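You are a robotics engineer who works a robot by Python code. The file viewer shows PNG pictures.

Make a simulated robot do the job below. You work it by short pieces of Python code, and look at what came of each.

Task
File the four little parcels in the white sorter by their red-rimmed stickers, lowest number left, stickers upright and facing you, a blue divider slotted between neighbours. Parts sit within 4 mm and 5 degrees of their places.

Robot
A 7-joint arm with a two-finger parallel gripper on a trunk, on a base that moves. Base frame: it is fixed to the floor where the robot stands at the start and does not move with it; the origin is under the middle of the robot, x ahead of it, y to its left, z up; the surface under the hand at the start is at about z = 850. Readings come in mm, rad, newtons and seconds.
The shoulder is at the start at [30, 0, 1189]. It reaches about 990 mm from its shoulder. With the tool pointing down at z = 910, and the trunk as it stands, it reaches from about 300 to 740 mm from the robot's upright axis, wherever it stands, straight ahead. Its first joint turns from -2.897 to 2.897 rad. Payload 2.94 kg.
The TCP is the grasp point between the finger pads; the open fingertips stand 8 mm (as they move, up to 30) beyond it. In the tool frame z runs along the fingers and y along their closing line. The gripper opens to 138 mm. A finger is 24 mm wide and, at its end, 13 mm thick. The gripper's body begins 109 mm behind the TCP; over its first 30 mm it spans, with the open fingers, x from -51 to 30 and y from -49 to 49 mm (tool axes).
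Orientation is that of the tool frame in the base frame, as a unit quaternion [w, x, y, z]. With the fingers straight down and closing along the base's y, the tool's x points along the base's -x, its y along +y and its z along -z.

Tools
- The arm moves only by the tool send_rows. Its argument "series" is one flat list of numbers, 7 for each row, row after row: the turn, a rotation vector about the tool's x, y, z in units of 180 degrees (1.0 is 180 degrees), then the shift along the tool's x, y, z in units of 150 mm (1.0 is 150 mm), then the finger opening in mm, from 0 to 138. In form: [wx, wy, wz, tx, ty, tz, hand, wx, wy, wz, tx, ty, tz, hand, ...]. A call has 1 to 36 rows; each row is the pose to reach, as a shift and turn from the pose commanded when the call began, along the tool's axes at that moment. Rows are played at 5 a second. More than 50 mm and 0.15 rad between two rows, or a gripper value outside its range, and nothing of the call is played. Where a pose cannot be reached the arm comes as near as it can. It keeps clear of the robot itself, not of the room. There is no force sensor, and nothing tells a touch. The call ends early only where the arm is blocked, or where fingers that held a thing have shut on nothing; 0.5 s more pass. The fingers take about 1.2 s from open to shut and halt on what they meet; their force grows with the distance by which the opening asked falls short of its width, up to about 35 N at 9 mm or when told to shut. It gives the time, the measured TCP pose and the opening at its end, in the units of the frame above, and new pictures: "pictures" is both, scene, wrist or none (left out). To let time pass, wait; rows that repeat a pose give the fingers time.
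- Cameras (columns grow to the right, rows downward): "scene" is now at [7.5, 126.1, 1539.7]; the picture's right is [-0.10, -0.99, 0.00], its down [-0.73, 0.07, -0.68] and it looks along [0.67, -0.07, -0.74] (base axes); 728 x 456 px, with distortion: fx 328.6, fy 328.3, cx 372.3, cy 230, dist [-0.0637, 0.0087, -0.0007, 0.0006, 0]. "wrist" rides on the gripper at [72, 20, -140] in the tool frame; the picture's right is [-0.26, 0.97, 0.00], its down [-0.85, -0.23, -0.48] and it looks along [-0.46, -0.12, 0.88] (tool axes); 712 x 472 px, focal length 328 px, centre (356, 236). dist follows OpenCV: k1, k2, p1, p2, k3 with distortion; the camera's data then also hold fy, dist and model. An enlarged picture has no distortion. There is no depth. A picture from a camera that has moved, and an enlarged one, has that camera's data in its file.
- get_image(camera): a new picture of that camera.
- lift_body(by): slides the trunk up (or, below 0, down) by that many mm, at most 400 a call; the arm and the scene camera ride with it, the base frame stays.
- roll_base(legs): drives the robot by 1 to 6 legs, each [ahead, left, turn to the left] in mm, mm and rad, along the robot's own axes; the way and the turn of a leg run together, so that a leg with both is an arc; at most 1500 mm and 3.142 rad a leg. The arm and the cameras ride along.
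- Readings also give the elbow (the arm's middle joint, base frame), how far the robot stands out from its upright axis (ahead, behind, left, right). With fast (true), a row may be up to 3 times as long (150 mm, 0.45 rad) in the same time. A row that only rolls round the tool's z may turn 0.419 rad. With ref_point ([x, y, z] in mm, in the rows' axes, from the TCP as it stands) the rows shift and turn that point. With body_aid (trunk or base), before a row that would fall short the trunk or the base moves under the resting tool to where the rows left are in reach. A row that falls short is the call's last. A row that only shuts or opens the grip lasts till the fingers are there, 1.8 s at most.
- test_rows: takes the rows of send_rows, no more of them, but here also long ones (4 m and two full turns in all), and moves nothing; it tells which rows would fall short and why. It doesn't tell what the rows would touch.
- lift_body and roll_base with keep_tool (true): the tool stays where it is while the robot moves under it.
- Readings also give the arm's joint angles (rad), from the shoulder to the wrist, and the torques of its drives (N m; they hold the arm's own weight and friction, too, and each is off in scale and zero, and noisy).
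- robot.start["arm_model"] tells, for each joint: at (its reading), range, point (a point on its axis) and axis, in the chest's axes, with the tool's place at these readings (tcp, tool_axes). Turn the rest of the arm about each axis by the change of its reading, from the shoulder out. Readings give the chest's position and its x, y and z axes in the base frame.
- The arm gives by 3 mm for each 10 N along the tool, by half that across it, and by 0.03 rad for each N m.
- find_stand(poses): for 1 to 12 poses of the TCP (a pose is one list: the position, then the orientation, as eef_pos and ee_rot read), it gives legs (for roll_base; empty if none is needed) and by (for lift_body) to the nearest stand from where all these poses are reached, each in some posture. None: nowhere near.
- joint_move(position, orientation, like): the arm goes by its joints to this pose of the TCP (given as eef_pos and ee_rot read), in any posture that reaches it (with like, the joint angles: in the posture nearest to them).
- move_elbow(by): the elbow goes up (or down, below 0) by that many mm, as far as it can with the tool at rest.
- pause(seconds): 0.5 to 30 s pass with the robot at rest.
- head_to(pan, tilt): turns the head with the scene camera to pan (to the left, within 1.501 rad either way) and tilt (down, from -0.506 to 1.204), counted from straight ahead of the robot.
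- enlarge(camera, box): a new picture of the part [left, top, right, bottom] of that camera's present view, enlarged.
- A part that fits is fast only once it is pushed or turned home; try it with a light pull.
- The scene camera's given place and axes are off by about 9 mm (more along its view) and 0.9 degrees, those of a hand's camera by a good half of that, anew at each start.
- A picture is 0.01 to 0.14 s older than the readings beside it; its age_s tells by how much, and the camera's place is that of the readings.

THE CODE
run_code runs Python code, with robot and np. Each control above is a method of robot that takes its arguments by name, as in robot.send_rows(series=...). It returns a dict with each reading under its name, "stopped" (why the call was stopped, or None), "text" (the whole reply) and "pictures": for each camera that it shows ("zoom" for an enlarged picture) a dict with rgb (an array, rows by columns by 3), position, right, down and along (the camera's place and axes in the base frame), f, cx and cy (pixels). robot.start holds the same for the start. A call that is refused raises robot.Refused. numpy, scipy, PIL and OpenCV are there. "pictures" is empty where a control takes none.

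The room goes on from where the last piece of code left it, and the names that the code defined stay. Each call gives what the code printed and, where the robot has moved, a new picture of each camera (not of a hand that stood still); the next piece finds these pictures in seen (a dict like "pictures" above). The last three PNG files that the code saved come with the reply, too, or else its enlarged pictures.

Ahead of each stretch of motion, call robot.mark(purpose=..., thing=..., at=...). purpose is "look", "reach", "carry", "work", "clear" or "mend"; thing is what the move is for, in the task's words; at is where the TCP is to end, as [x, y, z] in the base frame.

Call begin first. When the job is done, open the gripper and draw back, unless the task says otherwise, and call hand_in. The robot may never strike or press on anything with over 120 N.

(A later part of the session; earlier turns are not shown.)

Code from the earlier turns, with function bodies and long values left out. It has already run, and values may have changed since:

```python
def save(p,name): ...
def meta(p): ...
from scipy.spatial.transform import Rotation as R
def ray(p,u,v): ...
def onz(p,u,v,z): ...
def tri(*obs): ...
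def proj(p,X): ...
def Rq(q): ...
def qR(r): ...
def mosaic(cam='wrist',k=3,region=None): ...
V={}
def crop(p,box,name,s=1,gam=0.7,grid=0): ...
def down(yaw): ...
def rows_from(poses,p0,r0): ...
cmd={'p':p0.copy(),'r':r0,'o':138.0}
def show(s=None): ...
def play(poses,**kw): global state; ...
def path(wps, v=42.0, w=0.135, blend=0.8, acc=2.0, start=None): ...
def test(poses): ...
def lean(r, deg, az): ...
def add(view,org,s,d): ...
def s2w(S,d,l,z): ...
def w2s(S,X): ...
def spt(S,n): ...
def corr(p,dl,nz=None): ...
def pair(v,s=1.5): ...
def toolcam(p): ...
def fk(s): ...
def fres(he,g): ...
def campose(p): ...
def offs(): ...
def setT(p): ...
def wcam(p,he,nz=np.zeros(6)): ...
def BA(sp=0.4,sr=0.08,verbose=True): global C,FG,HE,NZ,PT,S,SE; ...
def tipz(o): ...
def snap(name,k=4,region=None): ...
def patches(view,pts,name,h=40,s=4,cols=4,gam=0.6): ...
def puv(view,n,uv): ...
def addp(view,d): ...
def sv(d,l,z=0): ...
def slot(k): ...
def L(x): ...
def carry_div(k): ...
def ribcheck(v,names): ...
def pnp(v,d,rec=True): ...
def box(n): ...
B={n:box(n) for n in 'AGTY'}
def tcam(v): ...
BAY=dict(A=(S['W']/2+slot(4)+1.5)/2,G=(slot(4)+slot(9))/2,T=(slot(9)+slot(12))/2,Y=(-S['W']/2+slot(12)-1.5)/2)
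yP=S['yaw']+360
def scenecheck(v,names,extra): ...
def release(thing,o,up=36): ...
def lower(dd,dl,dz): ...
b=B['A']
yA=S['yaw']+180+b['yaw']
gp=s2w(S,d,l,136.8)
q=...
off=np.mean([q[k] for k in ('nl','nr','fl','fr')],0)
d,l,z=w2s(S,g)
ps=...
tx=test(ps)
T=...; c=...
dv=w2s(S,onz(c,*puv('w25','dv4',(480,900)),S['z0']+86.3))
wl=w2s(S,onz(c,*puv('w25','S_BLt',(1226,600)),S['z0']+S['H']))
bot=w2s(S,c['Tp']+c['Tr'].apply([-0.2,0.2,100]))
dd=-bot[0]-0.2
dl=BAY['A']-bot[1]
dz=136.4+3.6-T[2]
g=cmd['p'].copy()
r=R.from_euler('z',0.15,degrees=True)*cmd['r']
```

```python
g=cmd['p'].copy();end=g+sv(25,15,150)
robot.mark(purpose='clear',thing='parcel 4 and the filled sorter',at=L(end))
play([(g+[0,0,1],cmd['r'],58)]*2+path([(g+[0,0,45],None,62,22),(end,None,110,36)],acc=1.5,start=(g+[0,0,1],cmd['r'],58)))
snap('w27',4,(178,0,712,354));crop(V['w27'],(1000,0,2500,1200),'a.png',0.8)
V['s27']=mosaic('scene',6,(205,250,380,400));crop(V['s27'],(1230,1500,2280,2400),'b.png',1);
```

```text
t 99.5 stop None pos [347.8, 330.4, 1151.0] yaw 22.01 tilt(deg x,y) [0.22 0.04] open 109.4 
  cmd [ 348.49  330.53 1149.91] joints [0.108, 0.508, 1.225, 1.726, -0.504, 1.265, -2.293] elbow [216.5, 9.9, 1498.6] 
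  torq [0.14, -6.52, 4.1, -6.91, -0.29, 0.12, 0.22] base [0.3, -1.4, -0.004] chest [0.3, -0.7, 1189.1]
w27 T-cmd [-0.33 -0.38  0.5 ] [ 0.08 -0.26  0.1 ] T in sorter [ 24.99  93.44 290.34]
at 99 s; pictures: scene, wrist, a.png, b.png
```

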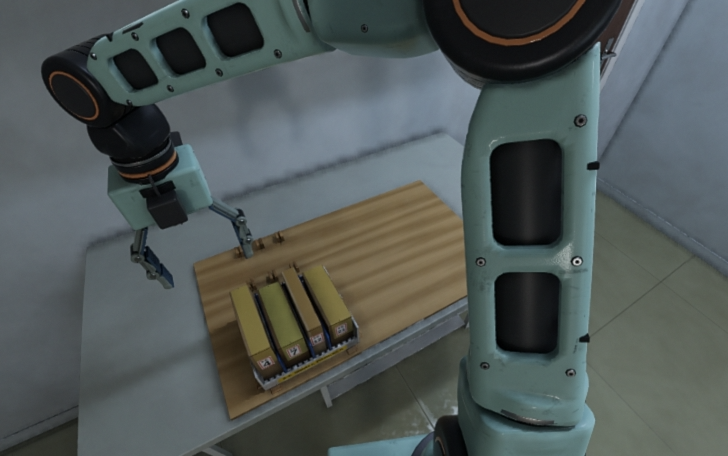

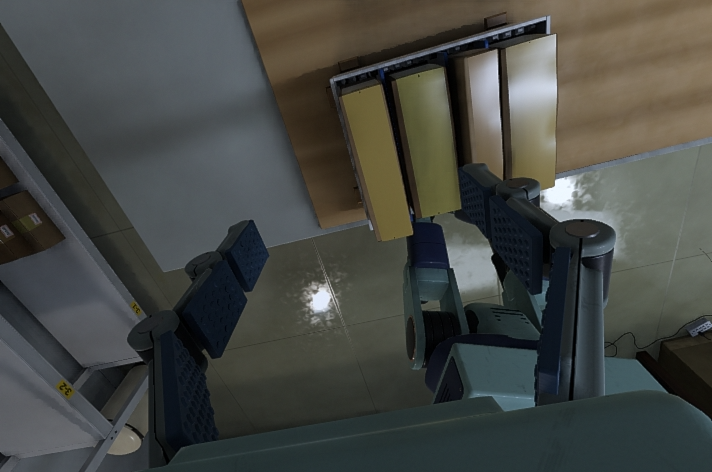

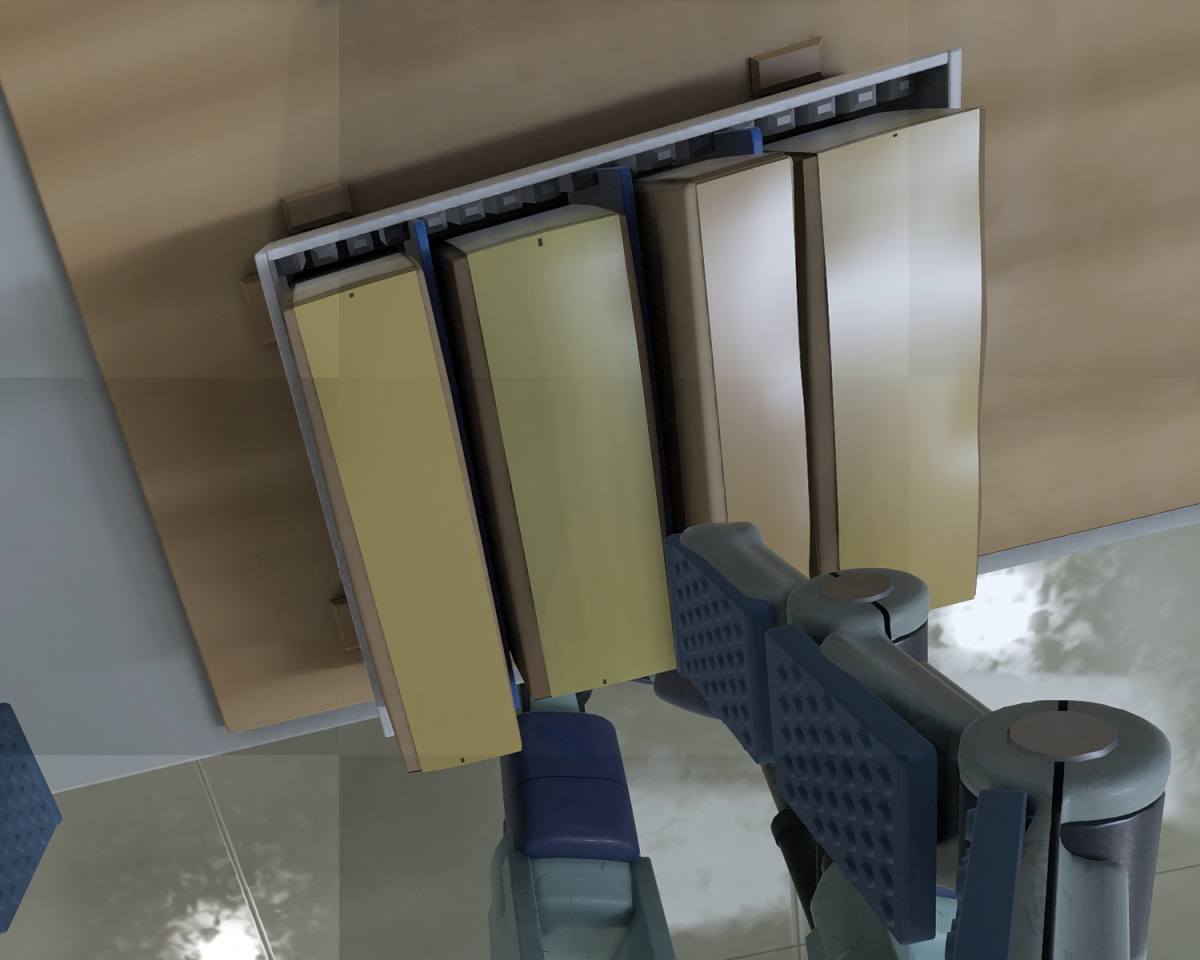

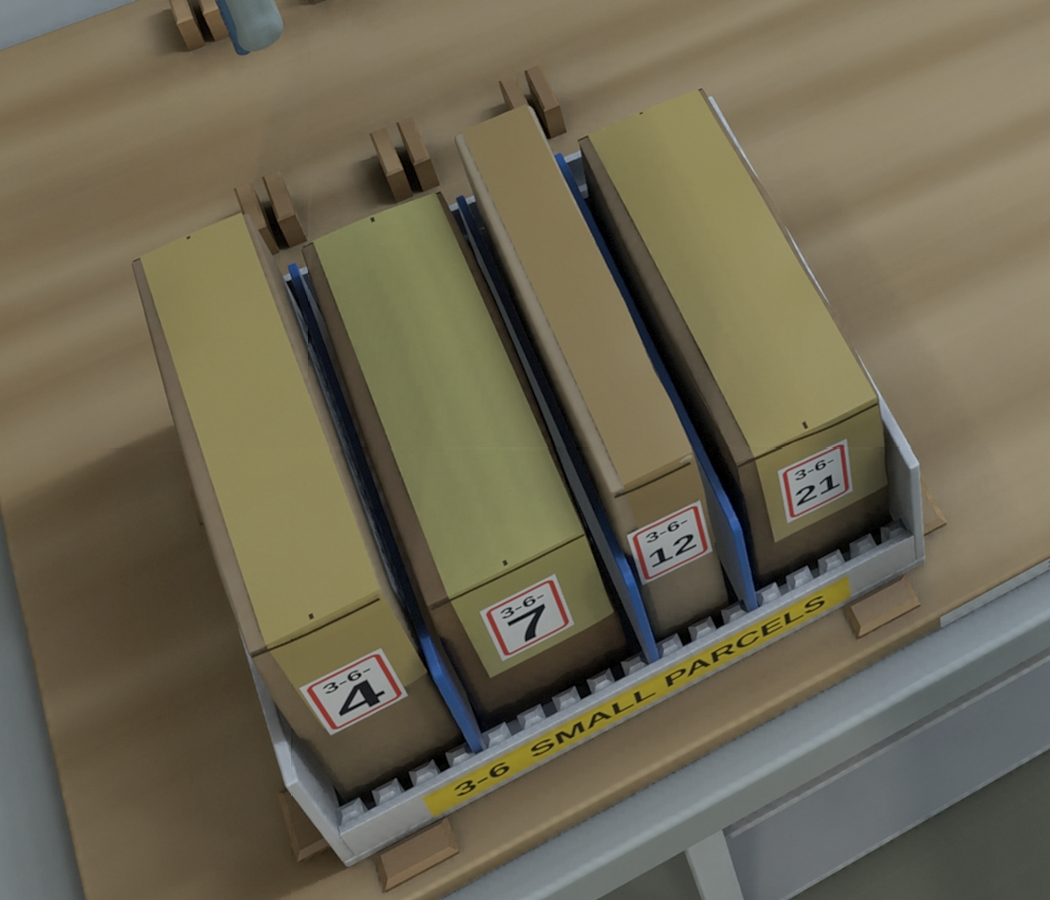

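```python
cw=C['w27'];cs=corr(V['s27'],SE)
def two(a,b):
    X,e=tri((cw,1000+(a[0]+.5)/.8,(a[1]+.5)/.8),(cs,1230.5+b[0],1500.5+b[1]));return w2s(S,X),e
print('bays',BAY,'slots',[slot(k) for k in (4,9,12)])
for n,a,b,ref in [('4 back',(352,295),(188,237),'Adn'),('4 front',(462,760),(311,616),'Adf'),('7 back',(540,242),(372,219),'Gdn'),('7 front',(605,681),(505,563),'Gdf'),('21 back',(895,135),(641,113),'Ydn'),('21 front right',(975,599),(877,401),'Yfl'),('12 back left',(693,183),(456,138),'Tfl'),('12 back right',(792,156),(532,105),'Tfr'),('div4 back',(420,222),(293,266),'DMf'),('div9 back',(625,170),(461,198),'DMf'),('div12 back',(757,130),(559,156),'DMf'),('sorter BR',(961,49),(712,96),None)]:
    X,e=two(a,b);print(n,X,e,'rise over board place',None if ref is None else round(X[2]-w2s(S,PT[ref])[2],1))
```

```text
bays {'A': np.float64(78.10308175985483), 'G': np.float64(23.85111843731175), 'T': np.float64(-23.85111843731175), 'Y': np.float64(-72.14030215052689)} slots [np.float64(53.66501648395144), np.float64(-5.962779609327938), np.float64(-41.73945726529556)]
4 back [ 71.96  78.16 133.52] [0.3, 0.3] rise over board place 5.7
4 front [-70.5   77.72 133.34] [0.3, 0.3] rise over board place 5.6
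7 back [ 69.73  24.46 107.32] [0.2, 0.2] rise over board place 6.0
7 front [-68.15  25.13 106.28] [0.4, 0.4] rise over board place 5.3
21 back [ 70.87 -73.45 102.25] [0.1, 0.1] rise over board place 5.9
21 front right [-71.91 -97.57 101.78] [0.6, 0.6] rise over board place 4.8
12 back left [ 74.54 -11.48 125.69] [1.3, 1.3] rise over board place 4.5
12 back right [ 74.61 -37.68 125.73] [0.1, 0.1] rise over board place 3.8
div4 back [81.92 54.25 83.77] [0.4, 0.4] rise over board place 2.5
div9 back [80.13 -5.88 84.72] [0.2, 0.2] rise over board place 3.4
div12 back [ 80.55 -43.17  84.76] [0.4, 0.4] rise over board place 3.5
sorter BR [  85.69 -104.33   74.96] [0.1, 0.1] rise over board place None
at 99 s; pictures: none, as the robot has not moved
```

Request:
hand_in()

```text
Handed in.
```

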